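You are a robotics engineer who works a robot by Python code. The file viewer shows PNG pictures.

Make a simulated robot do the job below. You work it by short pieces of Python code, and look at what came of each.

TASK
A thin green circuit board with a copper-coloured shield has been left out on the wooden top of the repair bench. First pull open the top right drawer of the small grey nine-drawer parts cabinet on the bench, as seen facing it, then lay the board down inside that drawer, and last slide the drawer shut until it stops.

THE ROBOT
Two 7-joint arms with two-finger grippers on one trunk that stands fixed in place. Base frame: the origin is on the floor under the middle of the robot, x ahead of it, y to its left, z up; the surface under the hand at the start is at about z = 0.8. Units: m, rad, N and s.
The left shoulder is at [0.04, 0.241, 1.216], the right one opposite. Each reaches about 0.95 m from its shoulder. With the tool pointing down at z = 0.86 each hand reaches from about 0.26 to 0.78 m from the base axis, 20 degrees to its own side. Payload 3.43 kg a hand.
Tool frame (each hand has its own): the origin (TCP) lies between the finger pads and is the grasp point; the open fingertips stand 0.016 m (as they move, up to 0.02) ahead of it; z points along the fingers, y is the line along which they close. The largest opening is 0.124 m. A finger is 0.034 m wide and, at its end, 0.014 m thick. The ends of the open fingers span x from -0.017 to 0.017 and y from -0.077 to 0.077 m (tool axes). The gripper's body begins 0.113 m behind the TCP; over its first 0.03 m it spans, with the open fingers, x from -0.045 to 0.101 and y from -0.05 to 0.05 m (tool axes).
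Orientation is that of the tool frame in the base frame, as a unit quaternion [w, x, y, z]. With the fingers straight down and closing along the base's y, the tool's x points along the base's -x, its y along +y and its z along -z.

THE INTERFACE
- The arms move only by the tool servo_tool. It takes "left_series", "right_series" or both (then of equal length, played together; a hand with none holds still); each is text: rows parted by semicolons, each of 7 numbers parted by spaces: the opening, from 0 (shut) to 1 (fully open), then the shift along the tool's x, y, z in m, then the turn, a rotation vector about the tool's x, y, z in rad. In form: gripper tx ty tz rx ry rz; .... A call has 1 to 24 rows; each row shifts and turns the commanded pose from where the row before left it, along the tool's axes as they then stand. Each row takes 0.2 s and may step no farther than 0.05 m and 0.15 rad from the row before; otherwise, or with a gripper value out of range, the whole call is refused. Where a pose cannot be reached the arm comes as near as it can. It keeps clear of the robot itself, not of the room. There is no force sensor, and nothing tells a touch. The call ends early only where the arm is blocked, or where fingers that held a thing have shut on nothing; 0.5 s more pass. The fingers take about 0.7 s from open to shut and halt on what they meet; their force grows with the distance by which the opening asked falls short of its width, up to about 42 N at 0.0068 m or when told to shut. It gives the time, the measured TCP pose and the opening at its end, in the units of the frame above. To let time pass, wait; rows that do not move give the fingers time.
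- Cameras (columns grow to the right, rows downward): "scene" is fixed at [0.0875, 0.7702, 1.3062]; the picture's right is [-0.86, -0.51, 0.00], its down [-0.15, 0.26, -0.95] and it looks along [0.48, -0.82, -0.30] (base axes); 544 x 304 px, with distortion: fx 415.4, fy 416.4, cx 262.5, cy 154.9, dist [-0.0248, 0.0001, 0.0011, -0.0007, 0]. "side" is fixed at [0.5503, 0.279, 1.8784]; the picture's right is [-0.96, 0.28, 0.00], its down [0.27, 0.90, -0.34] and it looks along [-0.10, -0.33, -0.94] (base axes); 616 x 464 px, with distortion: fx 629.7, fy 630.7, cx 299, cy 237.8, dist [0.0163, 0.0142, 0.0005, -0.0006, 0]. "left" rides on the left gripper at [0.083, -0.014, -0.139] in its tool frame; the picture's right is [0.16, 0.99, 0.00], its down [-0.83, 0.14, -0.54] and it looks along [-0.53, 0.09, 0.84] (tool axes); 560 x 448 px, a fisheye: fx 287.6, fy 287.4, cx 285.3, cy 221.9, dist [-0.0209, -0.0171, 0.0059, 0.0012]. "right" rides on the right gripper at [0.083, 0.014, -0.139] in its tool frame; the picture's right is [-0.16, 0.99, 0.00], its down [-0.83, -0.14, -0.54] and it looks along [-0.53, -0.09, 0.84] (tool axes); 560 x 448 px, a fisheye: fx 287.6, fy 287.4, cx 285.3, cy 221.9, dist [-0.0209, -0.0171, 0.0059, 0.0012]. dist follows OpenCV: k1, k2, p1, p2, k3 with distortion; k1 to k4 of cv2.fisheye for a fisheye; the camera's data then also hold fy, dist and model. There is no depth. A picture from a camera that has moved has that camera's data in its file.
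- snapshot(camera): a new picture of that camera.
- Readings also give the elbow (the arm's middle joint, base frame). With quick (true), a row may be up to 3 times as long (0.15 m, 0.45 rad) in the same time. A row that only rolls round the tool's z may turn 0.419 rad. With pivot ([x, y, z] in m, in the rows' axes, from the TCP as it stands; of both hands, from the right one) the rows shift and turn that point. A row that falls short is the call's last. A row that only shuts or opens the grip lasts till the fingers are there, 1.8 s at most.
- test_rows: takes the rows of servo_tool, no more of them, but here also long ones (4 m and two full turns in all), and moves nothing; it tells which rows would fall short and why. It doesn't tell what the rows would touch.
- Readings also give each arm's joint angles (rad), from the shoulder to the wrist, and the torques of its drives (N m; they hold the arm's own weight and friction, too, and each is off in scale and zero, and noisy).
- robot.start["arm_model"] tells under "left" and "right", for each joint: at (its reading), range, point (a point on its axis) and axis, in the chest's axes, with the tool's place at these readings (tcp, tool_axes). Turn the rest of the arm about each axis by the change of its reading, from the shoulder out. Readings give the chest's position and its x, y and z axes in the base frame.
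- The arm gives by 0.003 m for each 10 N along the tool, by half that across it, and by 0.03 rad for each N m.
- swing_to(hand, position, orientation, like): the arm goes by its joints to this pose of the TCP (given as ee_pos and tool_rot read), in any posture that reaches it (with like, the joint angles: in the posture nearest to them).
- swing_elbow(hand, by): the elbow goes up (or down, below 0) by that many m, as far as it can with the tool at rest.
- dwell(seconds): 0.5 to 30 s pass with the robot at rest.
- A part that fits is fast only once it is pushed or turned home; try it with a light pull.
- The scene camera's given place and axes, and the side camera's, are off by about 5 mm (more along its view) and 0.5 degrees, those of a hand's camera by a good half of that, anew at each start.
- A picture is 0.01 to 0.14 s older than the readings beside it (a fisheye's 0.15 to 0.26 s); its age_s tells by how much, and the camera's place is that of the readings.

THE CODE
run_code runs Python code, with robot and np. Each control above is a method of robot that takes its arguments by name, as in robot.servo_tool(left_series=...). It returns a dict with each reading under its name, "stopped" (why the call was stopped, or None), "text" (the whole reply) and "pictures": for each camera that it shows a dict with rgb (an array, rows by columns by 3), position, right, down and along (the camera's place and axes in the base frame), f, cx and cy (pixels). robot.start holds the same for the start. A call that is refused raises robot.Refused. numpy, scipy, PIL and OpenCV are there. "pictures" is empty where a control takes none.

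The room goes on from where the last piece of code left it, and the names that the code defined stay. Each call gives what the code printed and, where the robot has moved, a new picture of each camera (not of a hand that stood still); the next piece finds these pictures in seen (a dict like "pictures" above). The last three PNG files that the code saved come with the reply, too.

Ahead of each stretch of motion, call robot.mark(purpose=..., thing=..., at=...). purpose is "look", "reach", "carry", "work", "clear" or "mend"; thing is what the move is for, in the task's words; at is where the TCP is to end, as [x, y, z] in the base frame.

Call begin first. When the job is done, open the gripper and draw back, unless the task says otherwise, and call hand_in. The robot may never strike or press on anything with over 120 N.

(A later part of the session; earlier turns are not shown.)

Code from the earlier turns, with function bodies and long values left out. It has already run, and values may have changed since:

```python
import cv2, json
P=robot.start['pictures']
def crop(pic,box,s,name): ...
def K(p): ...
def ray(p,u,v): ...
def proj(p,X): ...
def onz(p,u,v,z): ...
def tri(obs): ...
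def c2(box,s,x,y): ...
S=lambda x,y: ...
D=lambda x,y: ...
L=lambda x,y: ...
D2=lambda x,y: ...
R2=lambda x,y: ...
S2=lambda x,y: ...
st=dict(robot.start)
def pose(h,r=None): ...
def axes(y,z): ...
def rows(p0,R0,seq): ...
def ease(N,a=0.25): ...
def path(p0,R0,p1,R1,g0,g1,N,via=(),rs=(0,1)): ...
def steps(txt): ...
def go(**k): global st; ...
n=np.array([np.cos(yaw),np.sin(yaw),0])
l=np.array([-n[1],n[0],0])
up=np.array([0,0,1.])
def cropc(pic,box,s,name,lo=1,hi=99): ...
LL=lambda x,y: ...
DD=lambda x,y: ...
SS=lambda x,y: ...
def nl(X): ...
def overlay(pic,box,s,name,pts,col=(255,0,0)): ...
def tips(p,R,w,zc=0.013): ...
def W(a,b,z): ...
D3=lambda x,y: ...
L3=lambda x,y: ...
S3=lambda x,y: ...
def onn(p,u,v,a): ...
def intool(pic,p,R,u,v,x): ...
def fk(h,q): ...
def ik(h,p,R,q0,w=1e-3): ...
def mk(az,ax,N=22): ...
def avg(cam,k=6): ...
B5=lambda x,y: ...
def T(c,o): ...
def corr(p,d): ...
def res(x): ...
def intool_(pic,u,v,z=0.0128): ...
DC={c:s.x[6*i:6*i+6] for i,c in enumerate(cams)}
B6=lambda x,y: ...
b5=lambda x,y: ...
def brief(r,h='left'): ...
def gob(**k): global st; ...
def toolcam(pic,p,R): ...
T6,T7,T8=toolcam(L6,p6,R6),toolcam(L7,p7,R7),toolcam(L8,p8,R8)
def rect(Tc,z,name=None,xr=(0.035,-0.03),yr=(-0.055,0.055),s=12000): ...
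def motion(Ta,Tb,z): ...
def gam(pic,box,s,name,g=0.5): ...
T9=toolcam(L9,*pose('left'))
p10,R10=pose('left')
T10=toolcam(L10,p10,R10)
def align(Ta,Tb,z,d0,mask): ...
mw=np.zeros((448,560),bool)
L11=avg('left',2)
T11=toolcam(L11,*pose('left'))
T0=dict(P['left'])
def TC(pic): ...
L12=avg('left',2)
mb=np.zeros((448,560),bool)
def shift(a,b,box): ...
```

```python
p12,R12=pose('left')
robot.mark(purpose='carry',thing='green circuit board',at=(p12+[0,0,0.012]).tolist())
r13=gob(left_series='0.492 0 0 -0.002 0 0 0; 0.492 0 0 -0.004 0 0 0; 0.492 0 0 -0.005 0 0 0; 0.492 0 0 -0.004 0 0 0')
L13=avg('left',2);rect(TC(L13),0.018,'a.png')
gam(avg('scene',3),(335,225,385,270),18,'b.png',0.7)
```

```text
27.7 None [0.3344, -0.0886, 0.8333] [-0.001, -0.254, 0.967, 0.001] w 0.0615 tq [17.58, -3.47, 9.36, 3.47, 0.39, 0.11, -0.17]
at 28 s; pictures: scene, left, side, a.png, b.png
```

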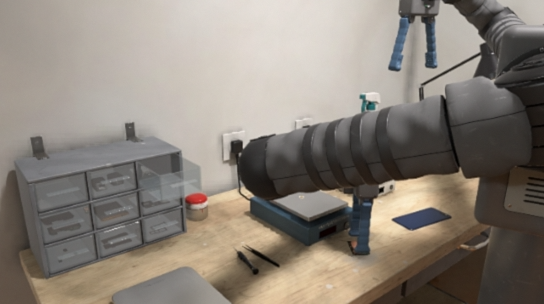

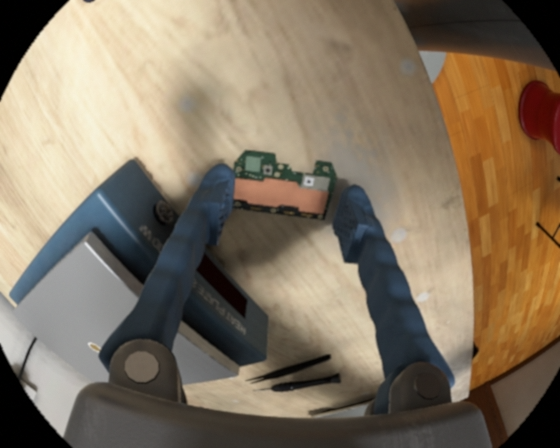

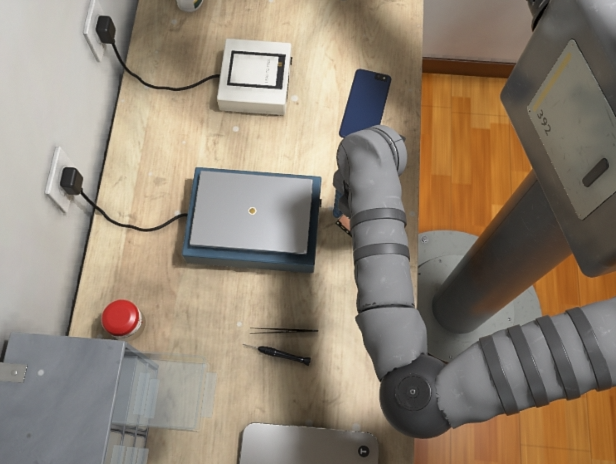

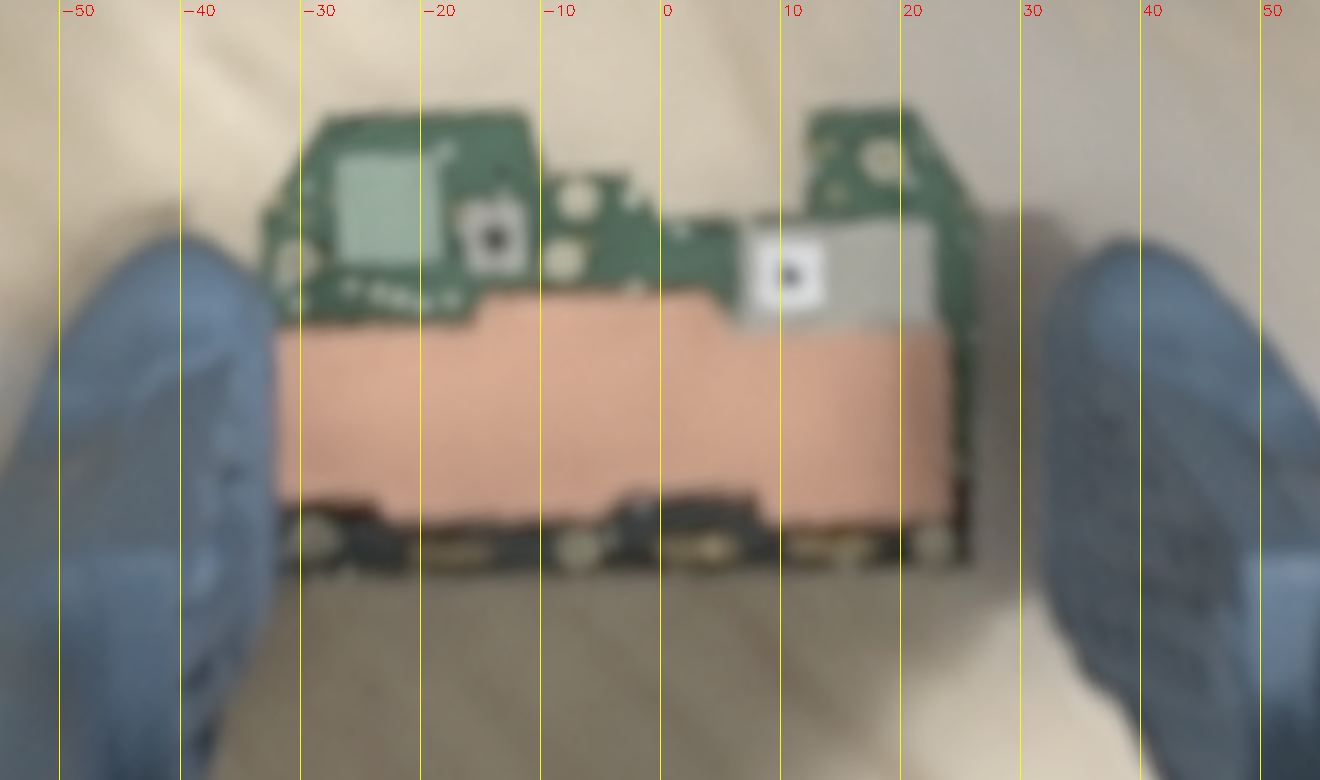

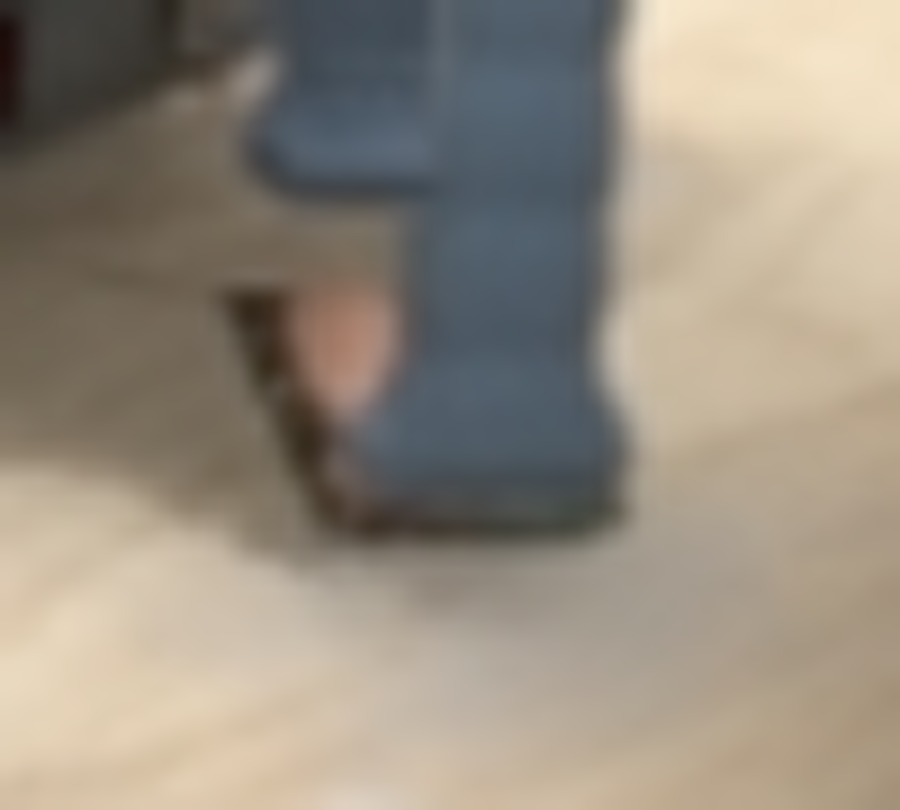

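```python
p13,R13=pose('left')
def WC(pic,p,R):
    o=TC(pic);o['position']=p+R.apply(T0['position'])
    for k in('right','down','along'): o[k]=R.apply(T0[k])
    return o
def edge_scan(pic,rowsv,u0,u1):
    out=[]
    for v in rowsv:
        a=pic['rgb'][v-1:v+2,u0:u1].astype(float).mean(0);s_=a[:,2]/(a.sum(1)+1)
        d=-np.diff(s_);i=int(np.argmax(d));w=np.clip(d[max(i-2,0):i+3],0,None);u=u0+.5+(np.arange(max(i-2,0),max(i-2,0)+len(w))*w).sum()/w.sum()
        out.append(nl(onz(pic,u,v,0.8005))[:2])
    return np.array(out)
print(edge_scan(corr(P['side'],DC['side']),[180,200,220,420,450],405,430))
print(edge_scan(WC(L13,p13,R13),[120,160,200,240,280,320],435,490))
print(edge_scan(WC(L12,p12,R12),[120,160,200,240,280,320],435,495))
bcen=p12+R12.apply([0.0,-0.0009,0.018]); print('board centre',bcen,nl(bcen))
ub=R12.apply([0,1,0]);print(np.degrees(np.arctan2(ub[1],ub[0])))
def Ry(deg): a=np.radians(deg);return axes([-np.sin(a),np.cos(a),0],-up)
for ll in(0.05,0.10,0.15,0.20):
  for yw in(158.5,-21.5):
    seq=[(W(0.245,ll,0.82),Ry(68.5),0),(W(0.21,ll,0.84),Ry(yw),.4),(W(0.21,ll,0.81),Ry(yw),.4)]
    print(ll,yw,robot.test_rows(left_series=rows(p13,R13,seq))['text'])
```

```text
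[[ 0.2297 -0.0649]
 [ 0.2304 -0.0239]
 [ 0.2297  0.016 ]
 [ 0.2319  0.3694]
 [ 0.2317  0.4159]]
[[0.2301 0.0448]
 [0.2301 0.0762]
 [0.2299 0.1126]
 [0.2298 0.1571]
 [0.2296 0.2155]
 [0.2297 0.2993]]
[[0.2309 0.0405]
 [0.231  0.0696]
 [0.2313 0.1032]
 [0.2313 0.1445]
 [0.2314 0.1985]
 [0.2317 0.2759]]
board centre [ 0.336159   -0.09115436  0.80210363] [0.3464 0.0366 0.8021]
119.3238526669298
0.05 158.5 every row is in reach
0.05 -21.5 every row is in reach
0.1 158.5 every row is in reach
0.1 -21.5 every row is in reach
0.15 158.5 every row is in reach
0.15 -21.5 every row is in reach
0.2 158.5 every row is in reach
0.2 -21.5 every row is in reach
at 28 s; pictures: scene, side
```

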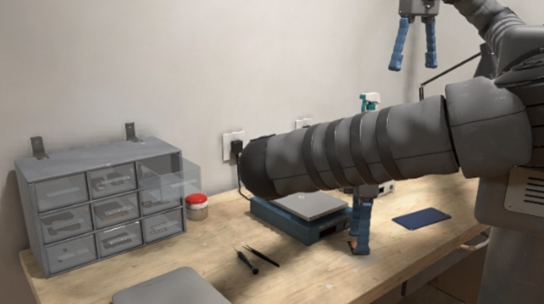

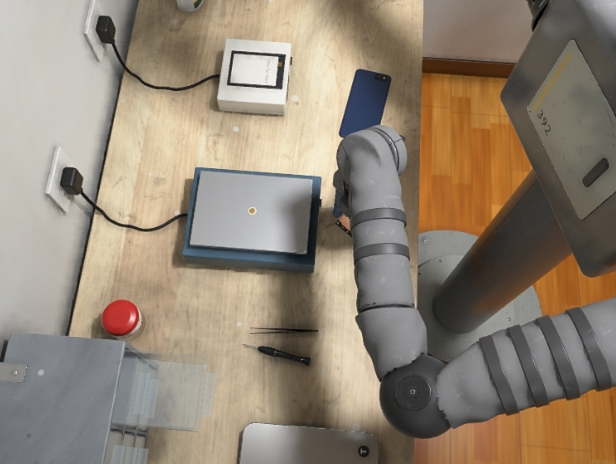

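```python
tg=bcen-0.0125*ub+R12.apply([-0.003,0,0]);tg[2]=0.8187
d=R13.inv().apply(tg-p13);print(d)
robot.mark(purpose='reach',thing='green circuit board',at=tg.tolist())
gob(left_series='; '.join('0.1 %.5f %.5f %.5f 0 0 0'%(d[0]*k,d[1]*k,0.005*k) for k in(.2,.3,.3,.2)))
r14=gob(left_series='0.1 0 0 0.005 0 0 0; 0.1 0 0 0.0045 0 0 0; 0.1 0 0 0.0025 0 0 0')
L14=avg('left',2);rect(TC(L14),0.016,'a.png')
```

```text
[-0.00327328 -0.01563037  0.0145572 ]
29.1 None [0.3433, -0.1015, 0.8275] [-0.001, -0.254, 0.967, 0.002] w 0.0121 tq [16.85, -3.07, 9.06, 4.06, 0.25, 0.04, -0.13]
30.1 None [0.3449, -0.1039, 0.8197] [-0.001, -0.254, 0.967, 0.001] w 0.0121 tq [13.86, -4.18, 6.4, 2.33, 0.19, -0.72, -0.12]
at 30 s; pictures: scene, left, side, a.png
```

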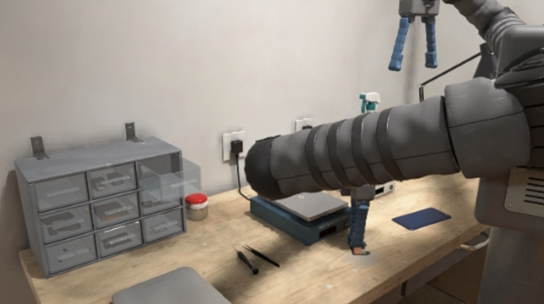

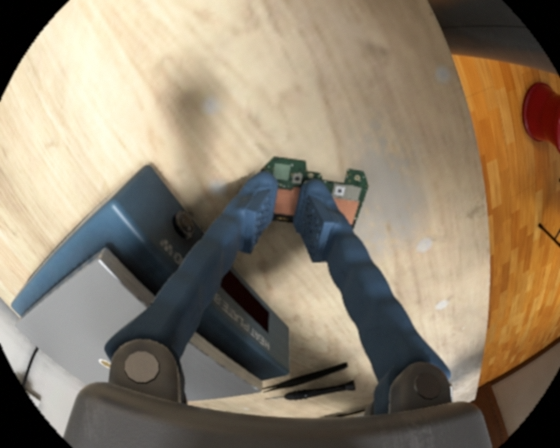

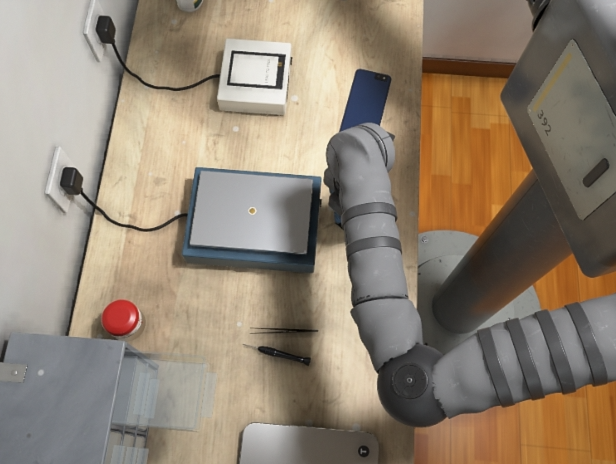

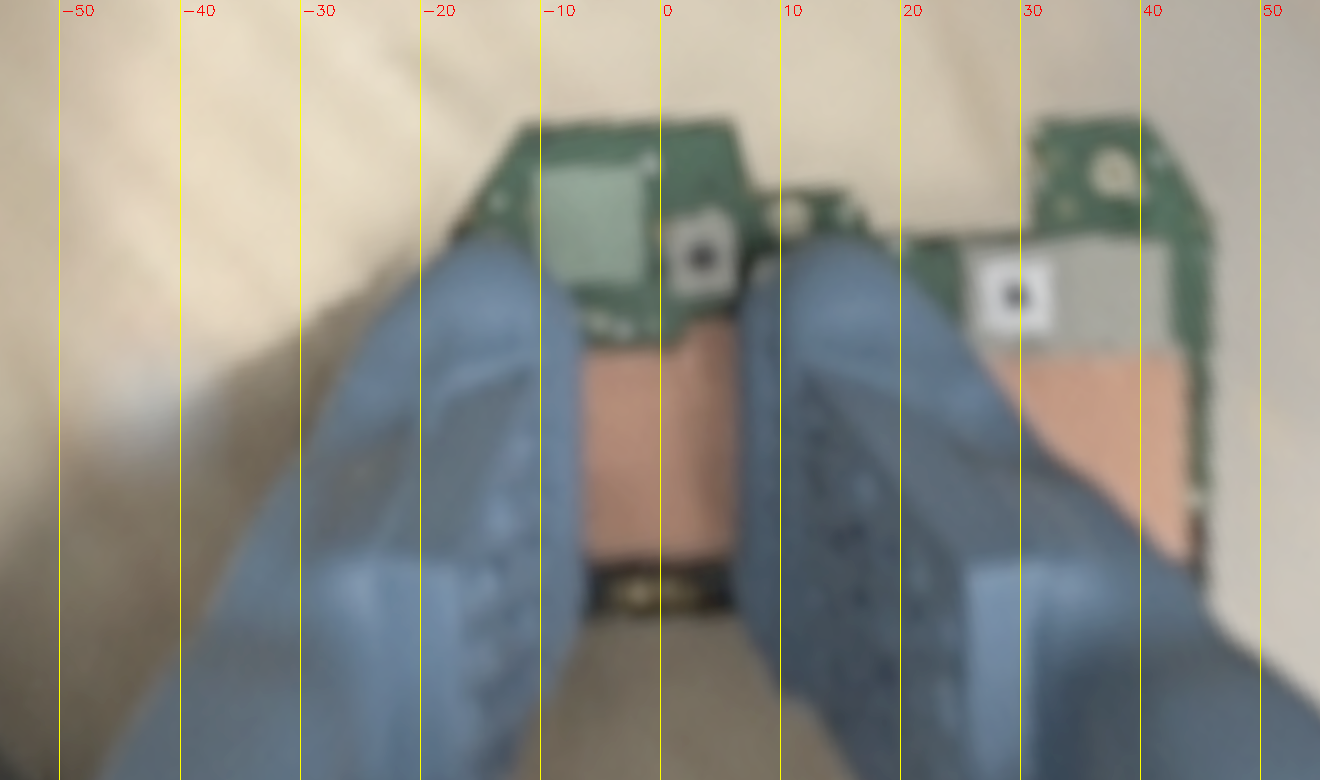

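```python
p14,_=pose('left');Ra=Ry(29.4);Re=Ry(68.6)
tg=W(0.2518,0.09,p14[2]+0.0005)
seq=path(p14,Ra,tg,Re,0.1,0.1,14)
robot.mark(purpose='work',thing='green circuit board (slide it over the bench edge to grip it)',at=tg.tolist())
r15=gob(left_series=rows(p14,Ra,seq))
p15,R15=pose('left');print(nl(p15))
L15=avg('left',2);rect(TC(L15),0.016,'a.png',xr=(0.04,-0.035),yr=(-0.03,0.07))
```

```text
33.1 None [0.2684, -0.0068, 0.8203] [0.0, -0.561, 0.828, -0.003] w 0.0121 tq [11.69, -0.87, 5.32, 4.26, 0.75, 0.52, -0.1]
[0.2527 0.0907 0.8203]
at 33 s; pictures: scene, left, side, a.png
```

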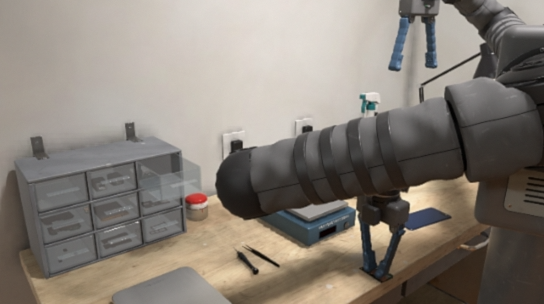

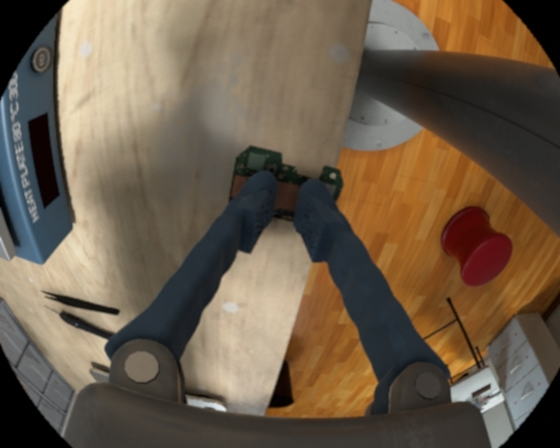

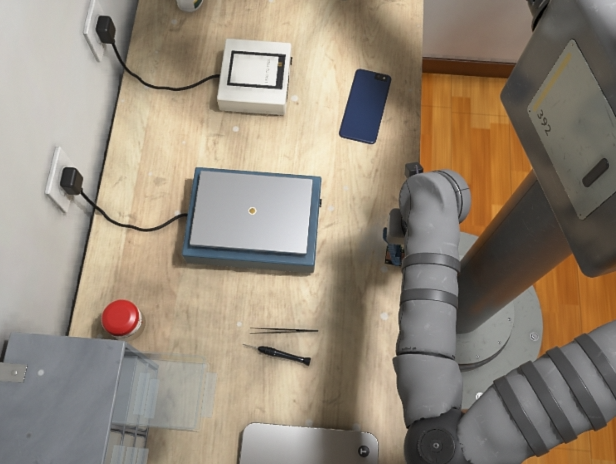

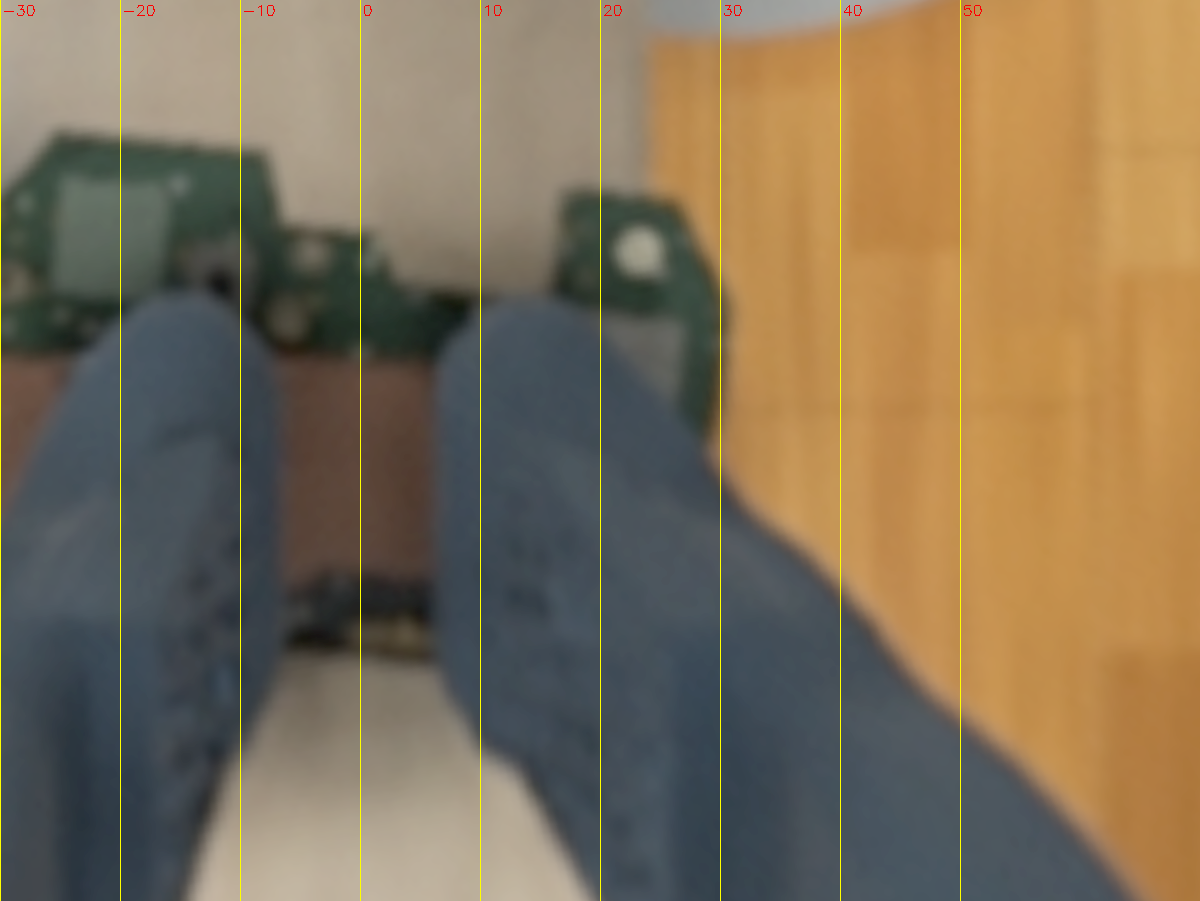

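```python
tg=p15-0.0205*n
seq=path(p15,Re,tg,Ry(74.6),0.1,0.1,6)
robot.mark(purpose='work',thing='green circuit board (slide it over the bench edge to grip it)',at=tg.tolist())
r16=gob(left_series=rows(p15,Re,seq))
p16,R16=pose('left');print(nl(p16))
L16=avg('left',2);rect(TC(L16),0.017,'a.png',xr=(0.04,-0.04),yr=(-0.05,0.05))
```

```text
34.7 None [0.2485, 0.0016, 0.8201] [0.002, -0.605, 0.796, -0.002] w 0.0117 tq [11.15, -1.13, 5.43, 4.55, 0.81, 0.39, -0.15]
[0.2311 0.0914 0.8201]
at 35 s; pictures: scene, left, side, a.png
```

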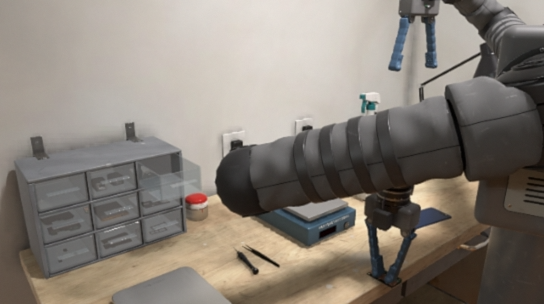

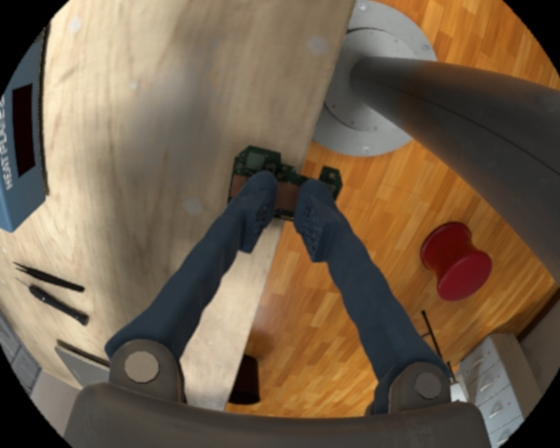

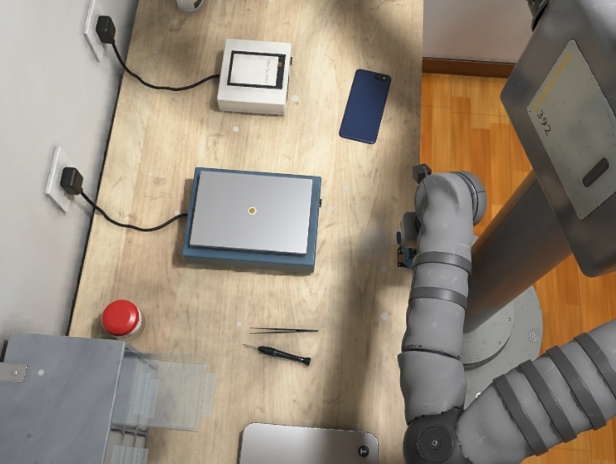

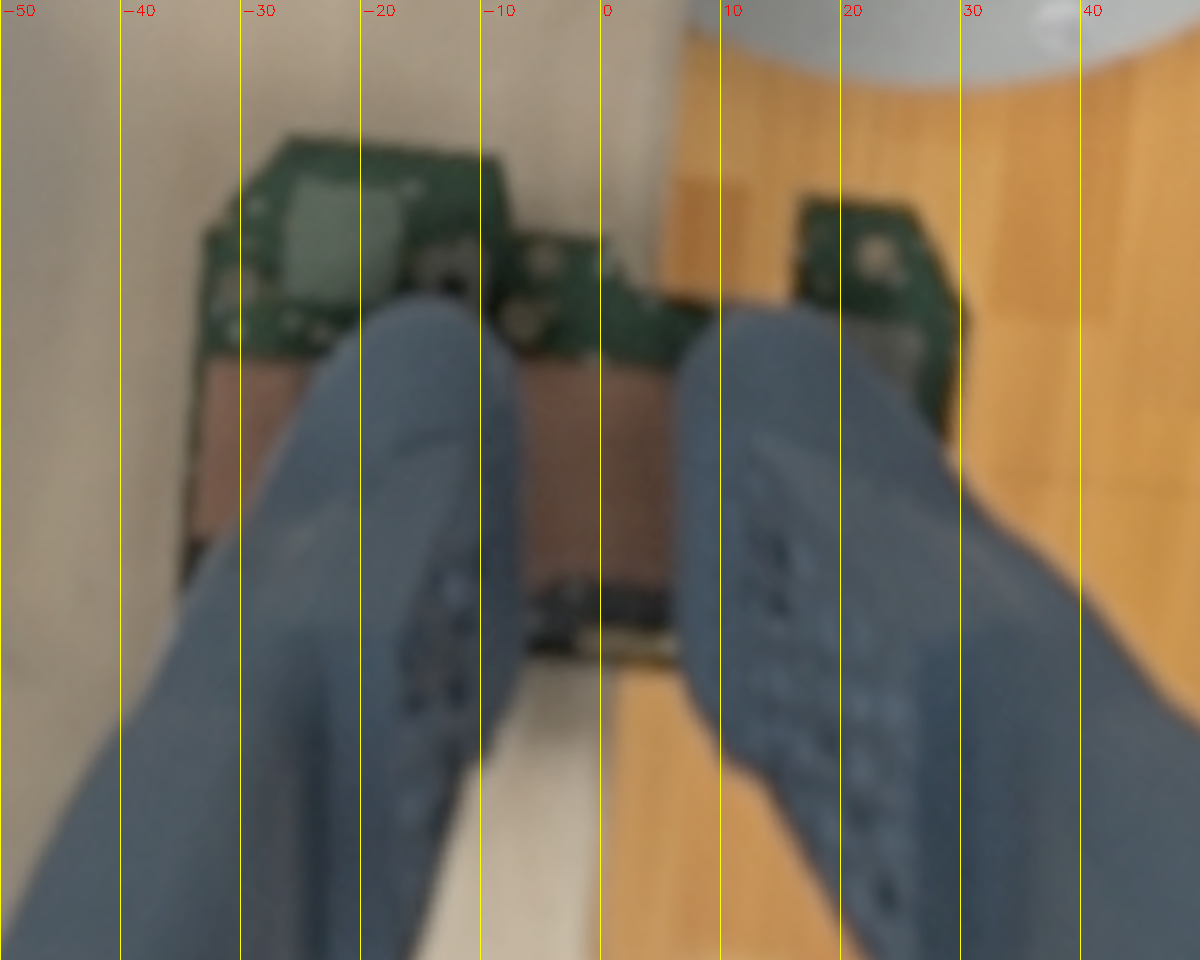

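```python
robot.mark(purpose='clear',thing='green circuit board',at=(p16+0.003*n+[0,0,0.004]).tolist())
r17=gob(left_series='0.1 0 -0.003 0 0 0 0; 0.1 0 -0.0003 -0.003 0 0 0; 0.1 0 0 -0.003 0 0 0; 0.1 0 0 -0.003 0 0 0')
p17,R17=pose('left');print(nl(p17))
L17=avg('left',3);rect(TC(L17),0.020,'a.png',xr=(0.04,-0.04),yr=(-0.05,0.05))
gam(avg('scene',3),(350,240,420,300),14,'b.png',0.6)
```

```text
35.8 None [0.2508, 0.0013, 0.8243] [0.002, -0.605, 0.796, -0.001] w 0.0121 tq [15.09, -1.39, 8.33, 5.08, 0.39, 0.21, -0.13]
[0.2334 0.0919 0.8243]
at 36 s; pictures: scene, left, side, a.png, b.png
```

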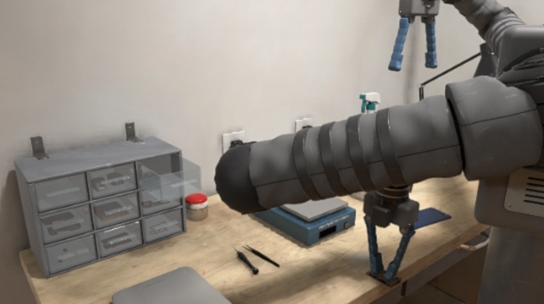

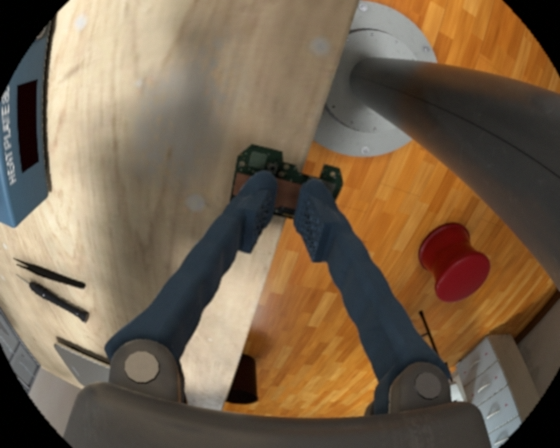

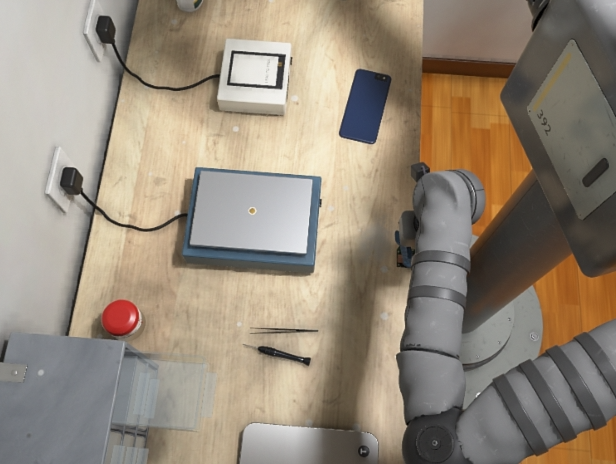

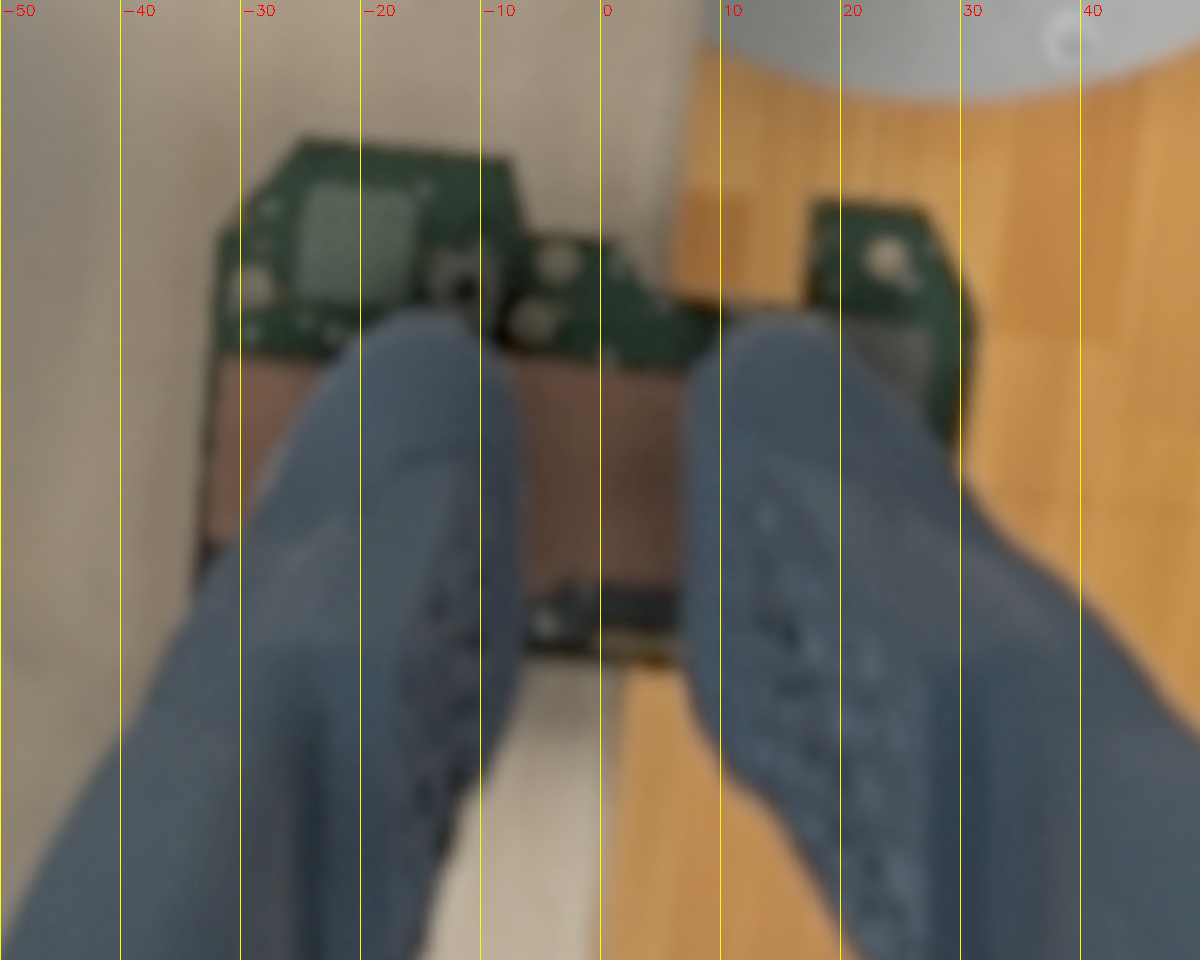

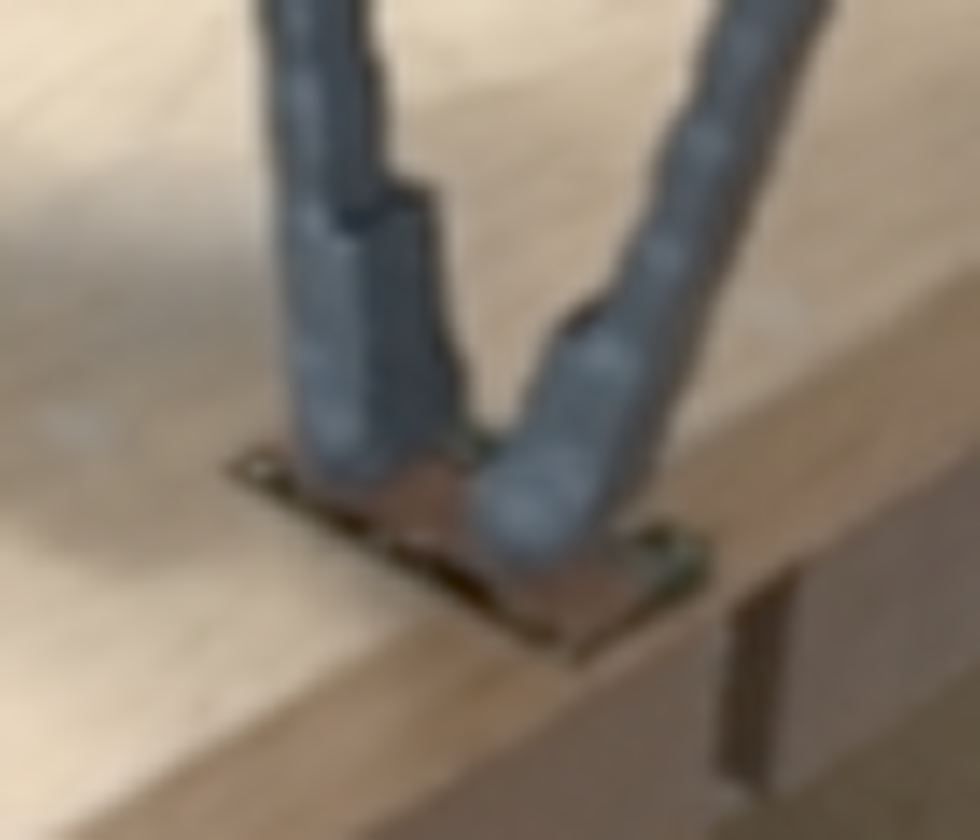

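```python
gc=p17+R17.apply([0.003,0.022,0.02]);print(nl(gc))
Rf=Ry(158.5)
tg=W(0.2105,gc@l,0.829)
seq=path(p17,R17,tg,Rf,0.1,0.46,10,via=[p17+[0,0,0.014],tg+[0,0,0.01]],rs=(0.08,0.95))
t=rows(p17,R17,seq);print(steps(t))
seq=path(p17,R17,tg,Rf,0.1,0.46,15,via=[p17+[0,0,0.014],tg+[0,0,0.01]],rs=(0.08,1))
t=rows(p17,R17,seq);print(steps(t),robot.test_rows(left_series=t)['text'])
robot.mark(purpose='reach',thing='green circuit board',at=tg.tolist())
r18=gob(left_series=t)
p18,R18=pose('left');print(nl(p18),st['left_joint angles'])
L18=avg('left',3);rect(TC(L18),p18[2]-0.802,'a.png',xr=(0.065,-0.02),yr=(-0.05,0.05))
```

```text
[0.2118 0.0868 0.8042]
(10, np.float64(0.0043), np.float64(0.222))
(15, np.float64(0.0029), np.float64(0.141)) every row is in reach
39.2 None [0.228, 0.0048, 0.8301] [0.0, 0.983, -0.186, -0.001] w 0.0571 tq [13.72, -1.74, 7.21, 4.63, 0.23, 0.2, -0.13]
[0.2108 0.0869 0.8301] [1.241, 0.25, -1.817, 2.332, -2.634, 1.901, 1.141]
at 39 s; pictures: scene, left, side, a.png
```

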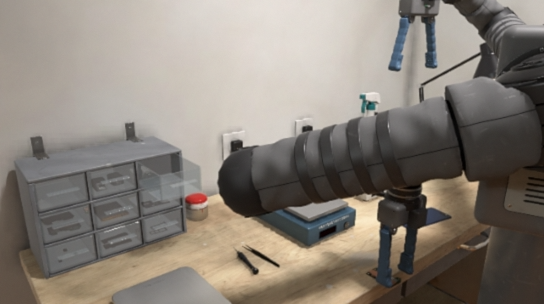

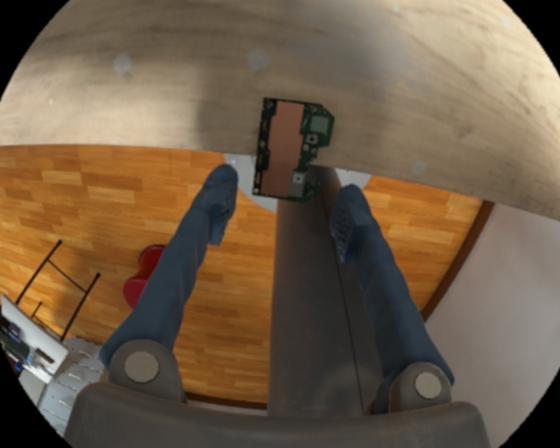

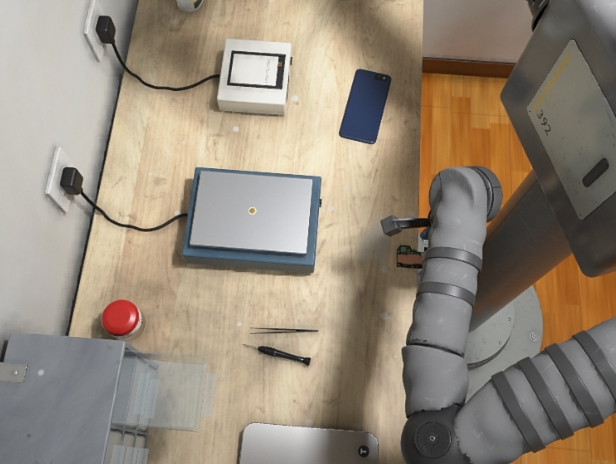

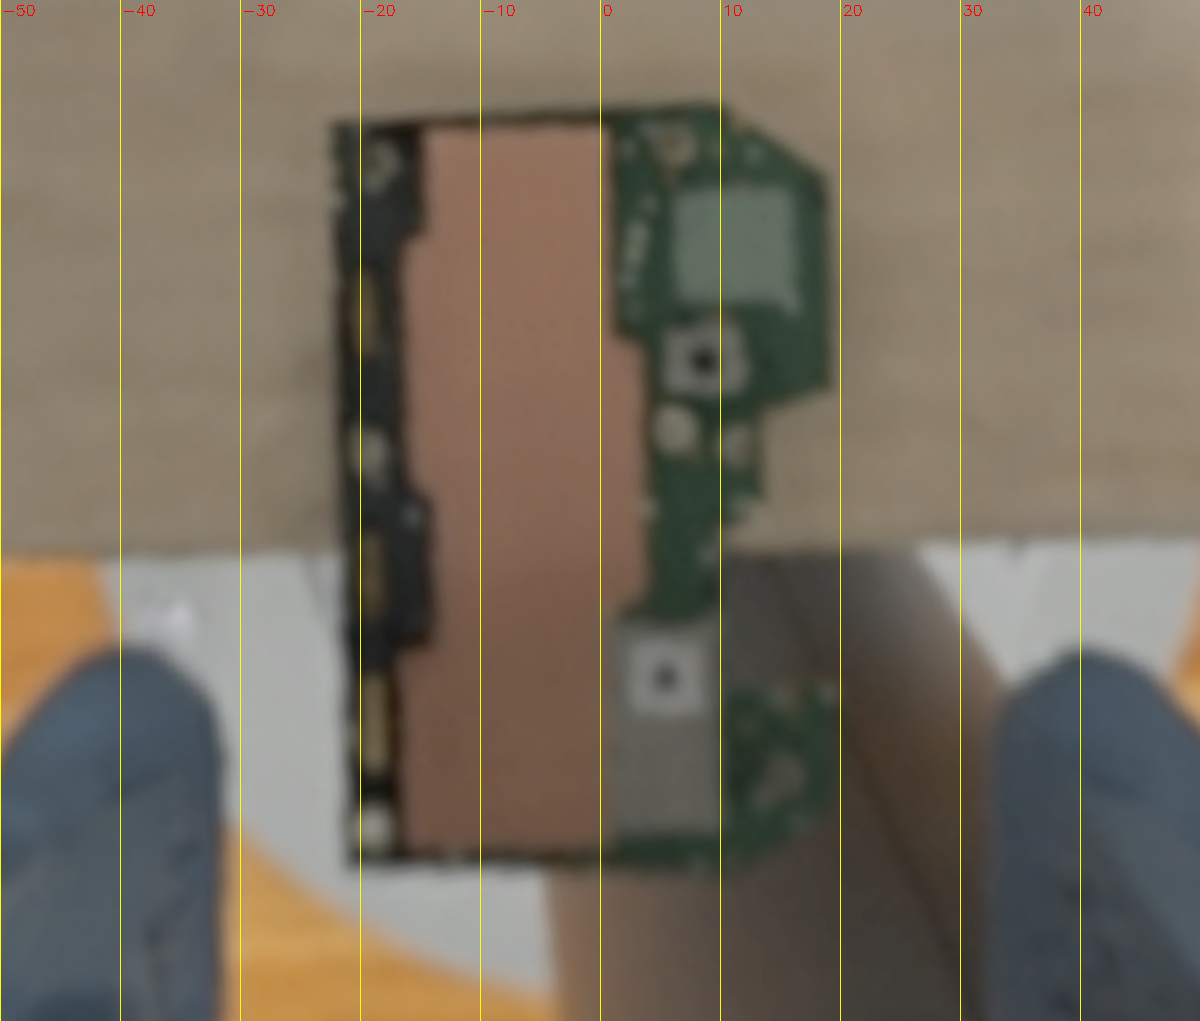

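```python
robot.mark(purpose='reach',thing='green circuit board',at=(p18+R18.apply([-0.001,-0.0005,0.019])).tolist())
r19=gob(left_series='0.46 -0.0006 -0.0003 0.004 0 0 -0.01; 0.46 -0.0004 -0.0002 0.006 0 0 -0.01; 0.46 0 0 0.006 0 0 0; 0.46 0 0 0.003 0 0 0')
p19,R19=pose('left');print(nl(p19))
L19=avg('left',3);rect(TC(L19),p19[2]-0.802,'a.png',xr=(0.065,-0.02),yr=(-0.05,0.05))
gam(avg('scene',3),(355,240,425,300),14,'b.png',0.6)
```

```text
40.3 None [0.2261, 0.0058, 0.8113] [-0.001, 0.984, -0.177, -0.001] w 0.0571 tq [14.42, -2.2, 7.62, 4.97, 0.28, 0.16, -0.14]
[0.2087 0.0872 0.8113]
at 40 s; pictures: scene, left, side, a.png, b.png
```

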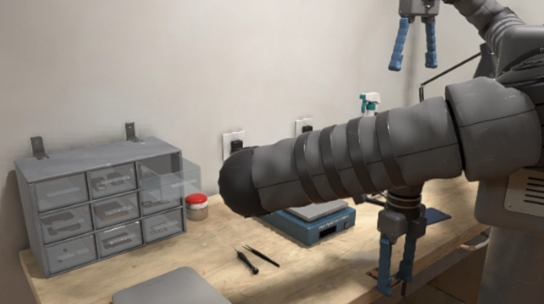

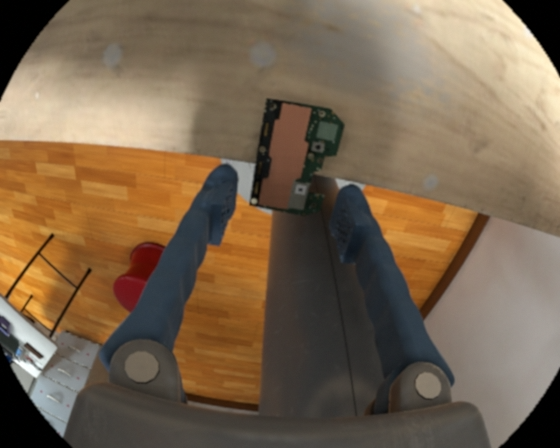

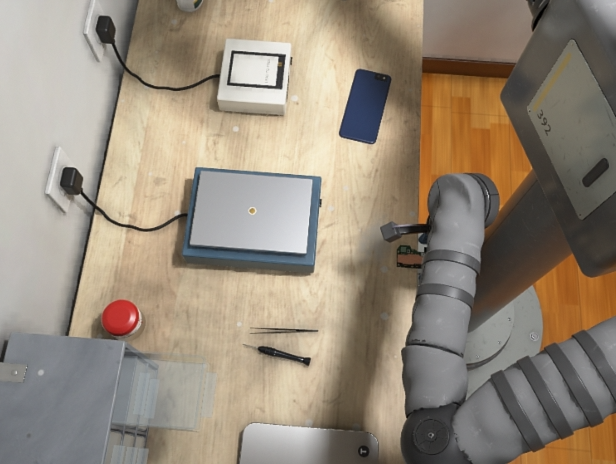

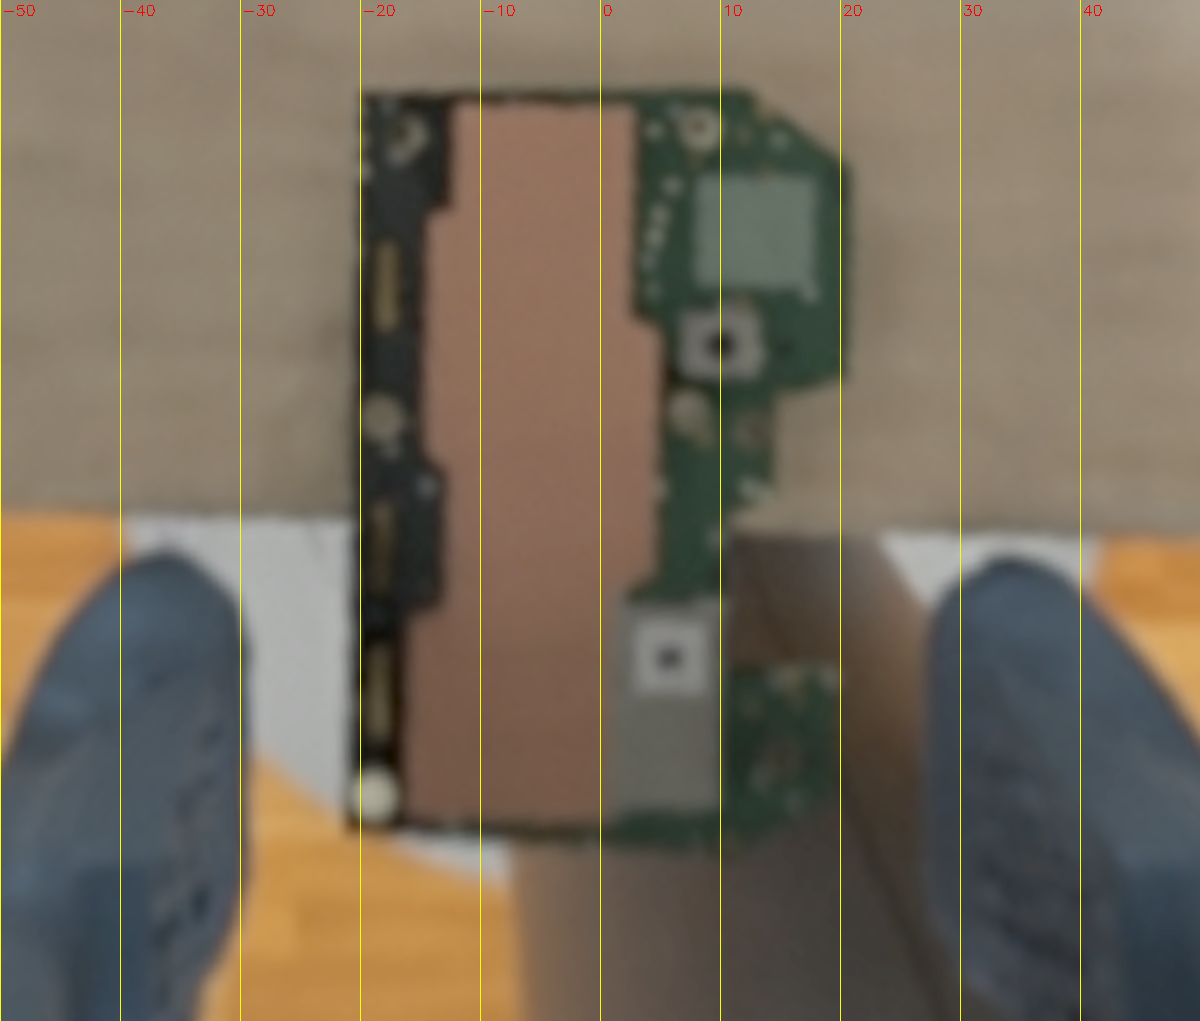

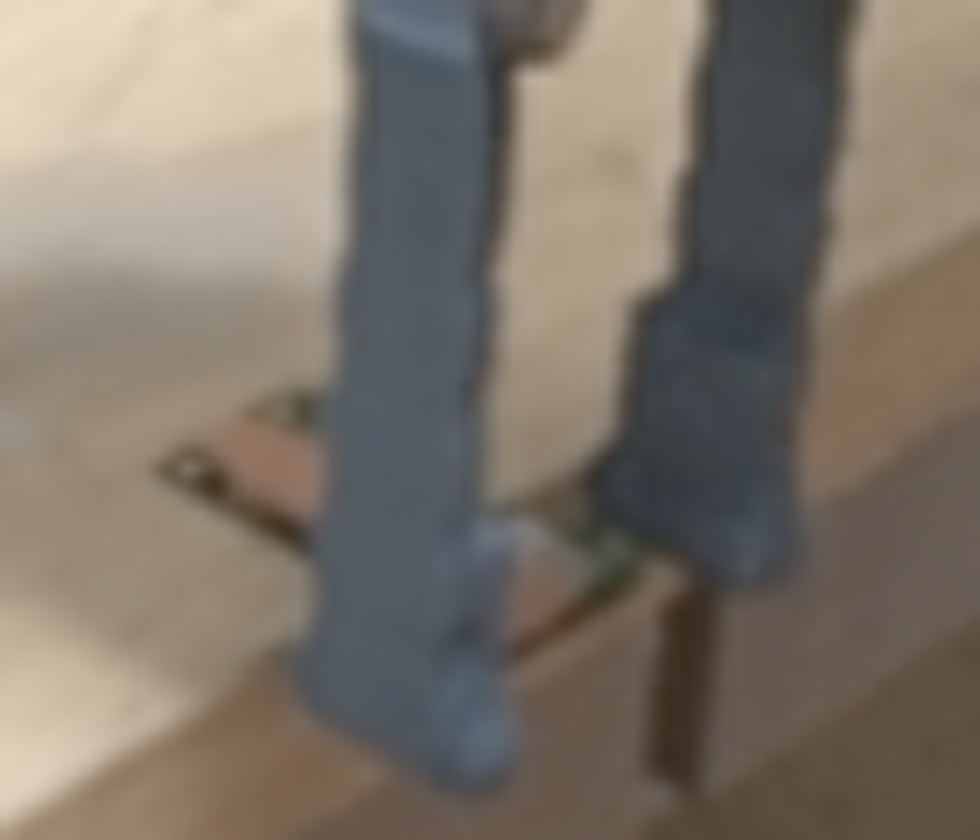

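```python
robot.mark(purpose='reach',thing='green circuit board',at=(p19+[0,0,-0.0012]).tolist())
r20=gob(left_series='0.38 0 0.0003 0.0012 0 0 0.008; 0.38 0 0 0 0 0 0; 0.295 0 0 0 0 0 0')
p20,R20=pose('left')
L20=avg('left',3);rect(TC(L20),0.009,'a.png',xr=(0.065,-0.02),yr=(-0.05,0.05))
gam(avg('scene',3),(355,200,435,300),10,'b.png',0.6)
```

```text
41.3 None [0.2262, 0.0056, 0.8111] [0.0, 0.984, -0.18, -0.001] w 0.0412 tq [14.45, -2.19, 7.68, 4.79, 0.25, 0.18, -0.06]
at 41 s; pictures: scene, left, side, a.png, b.png
```

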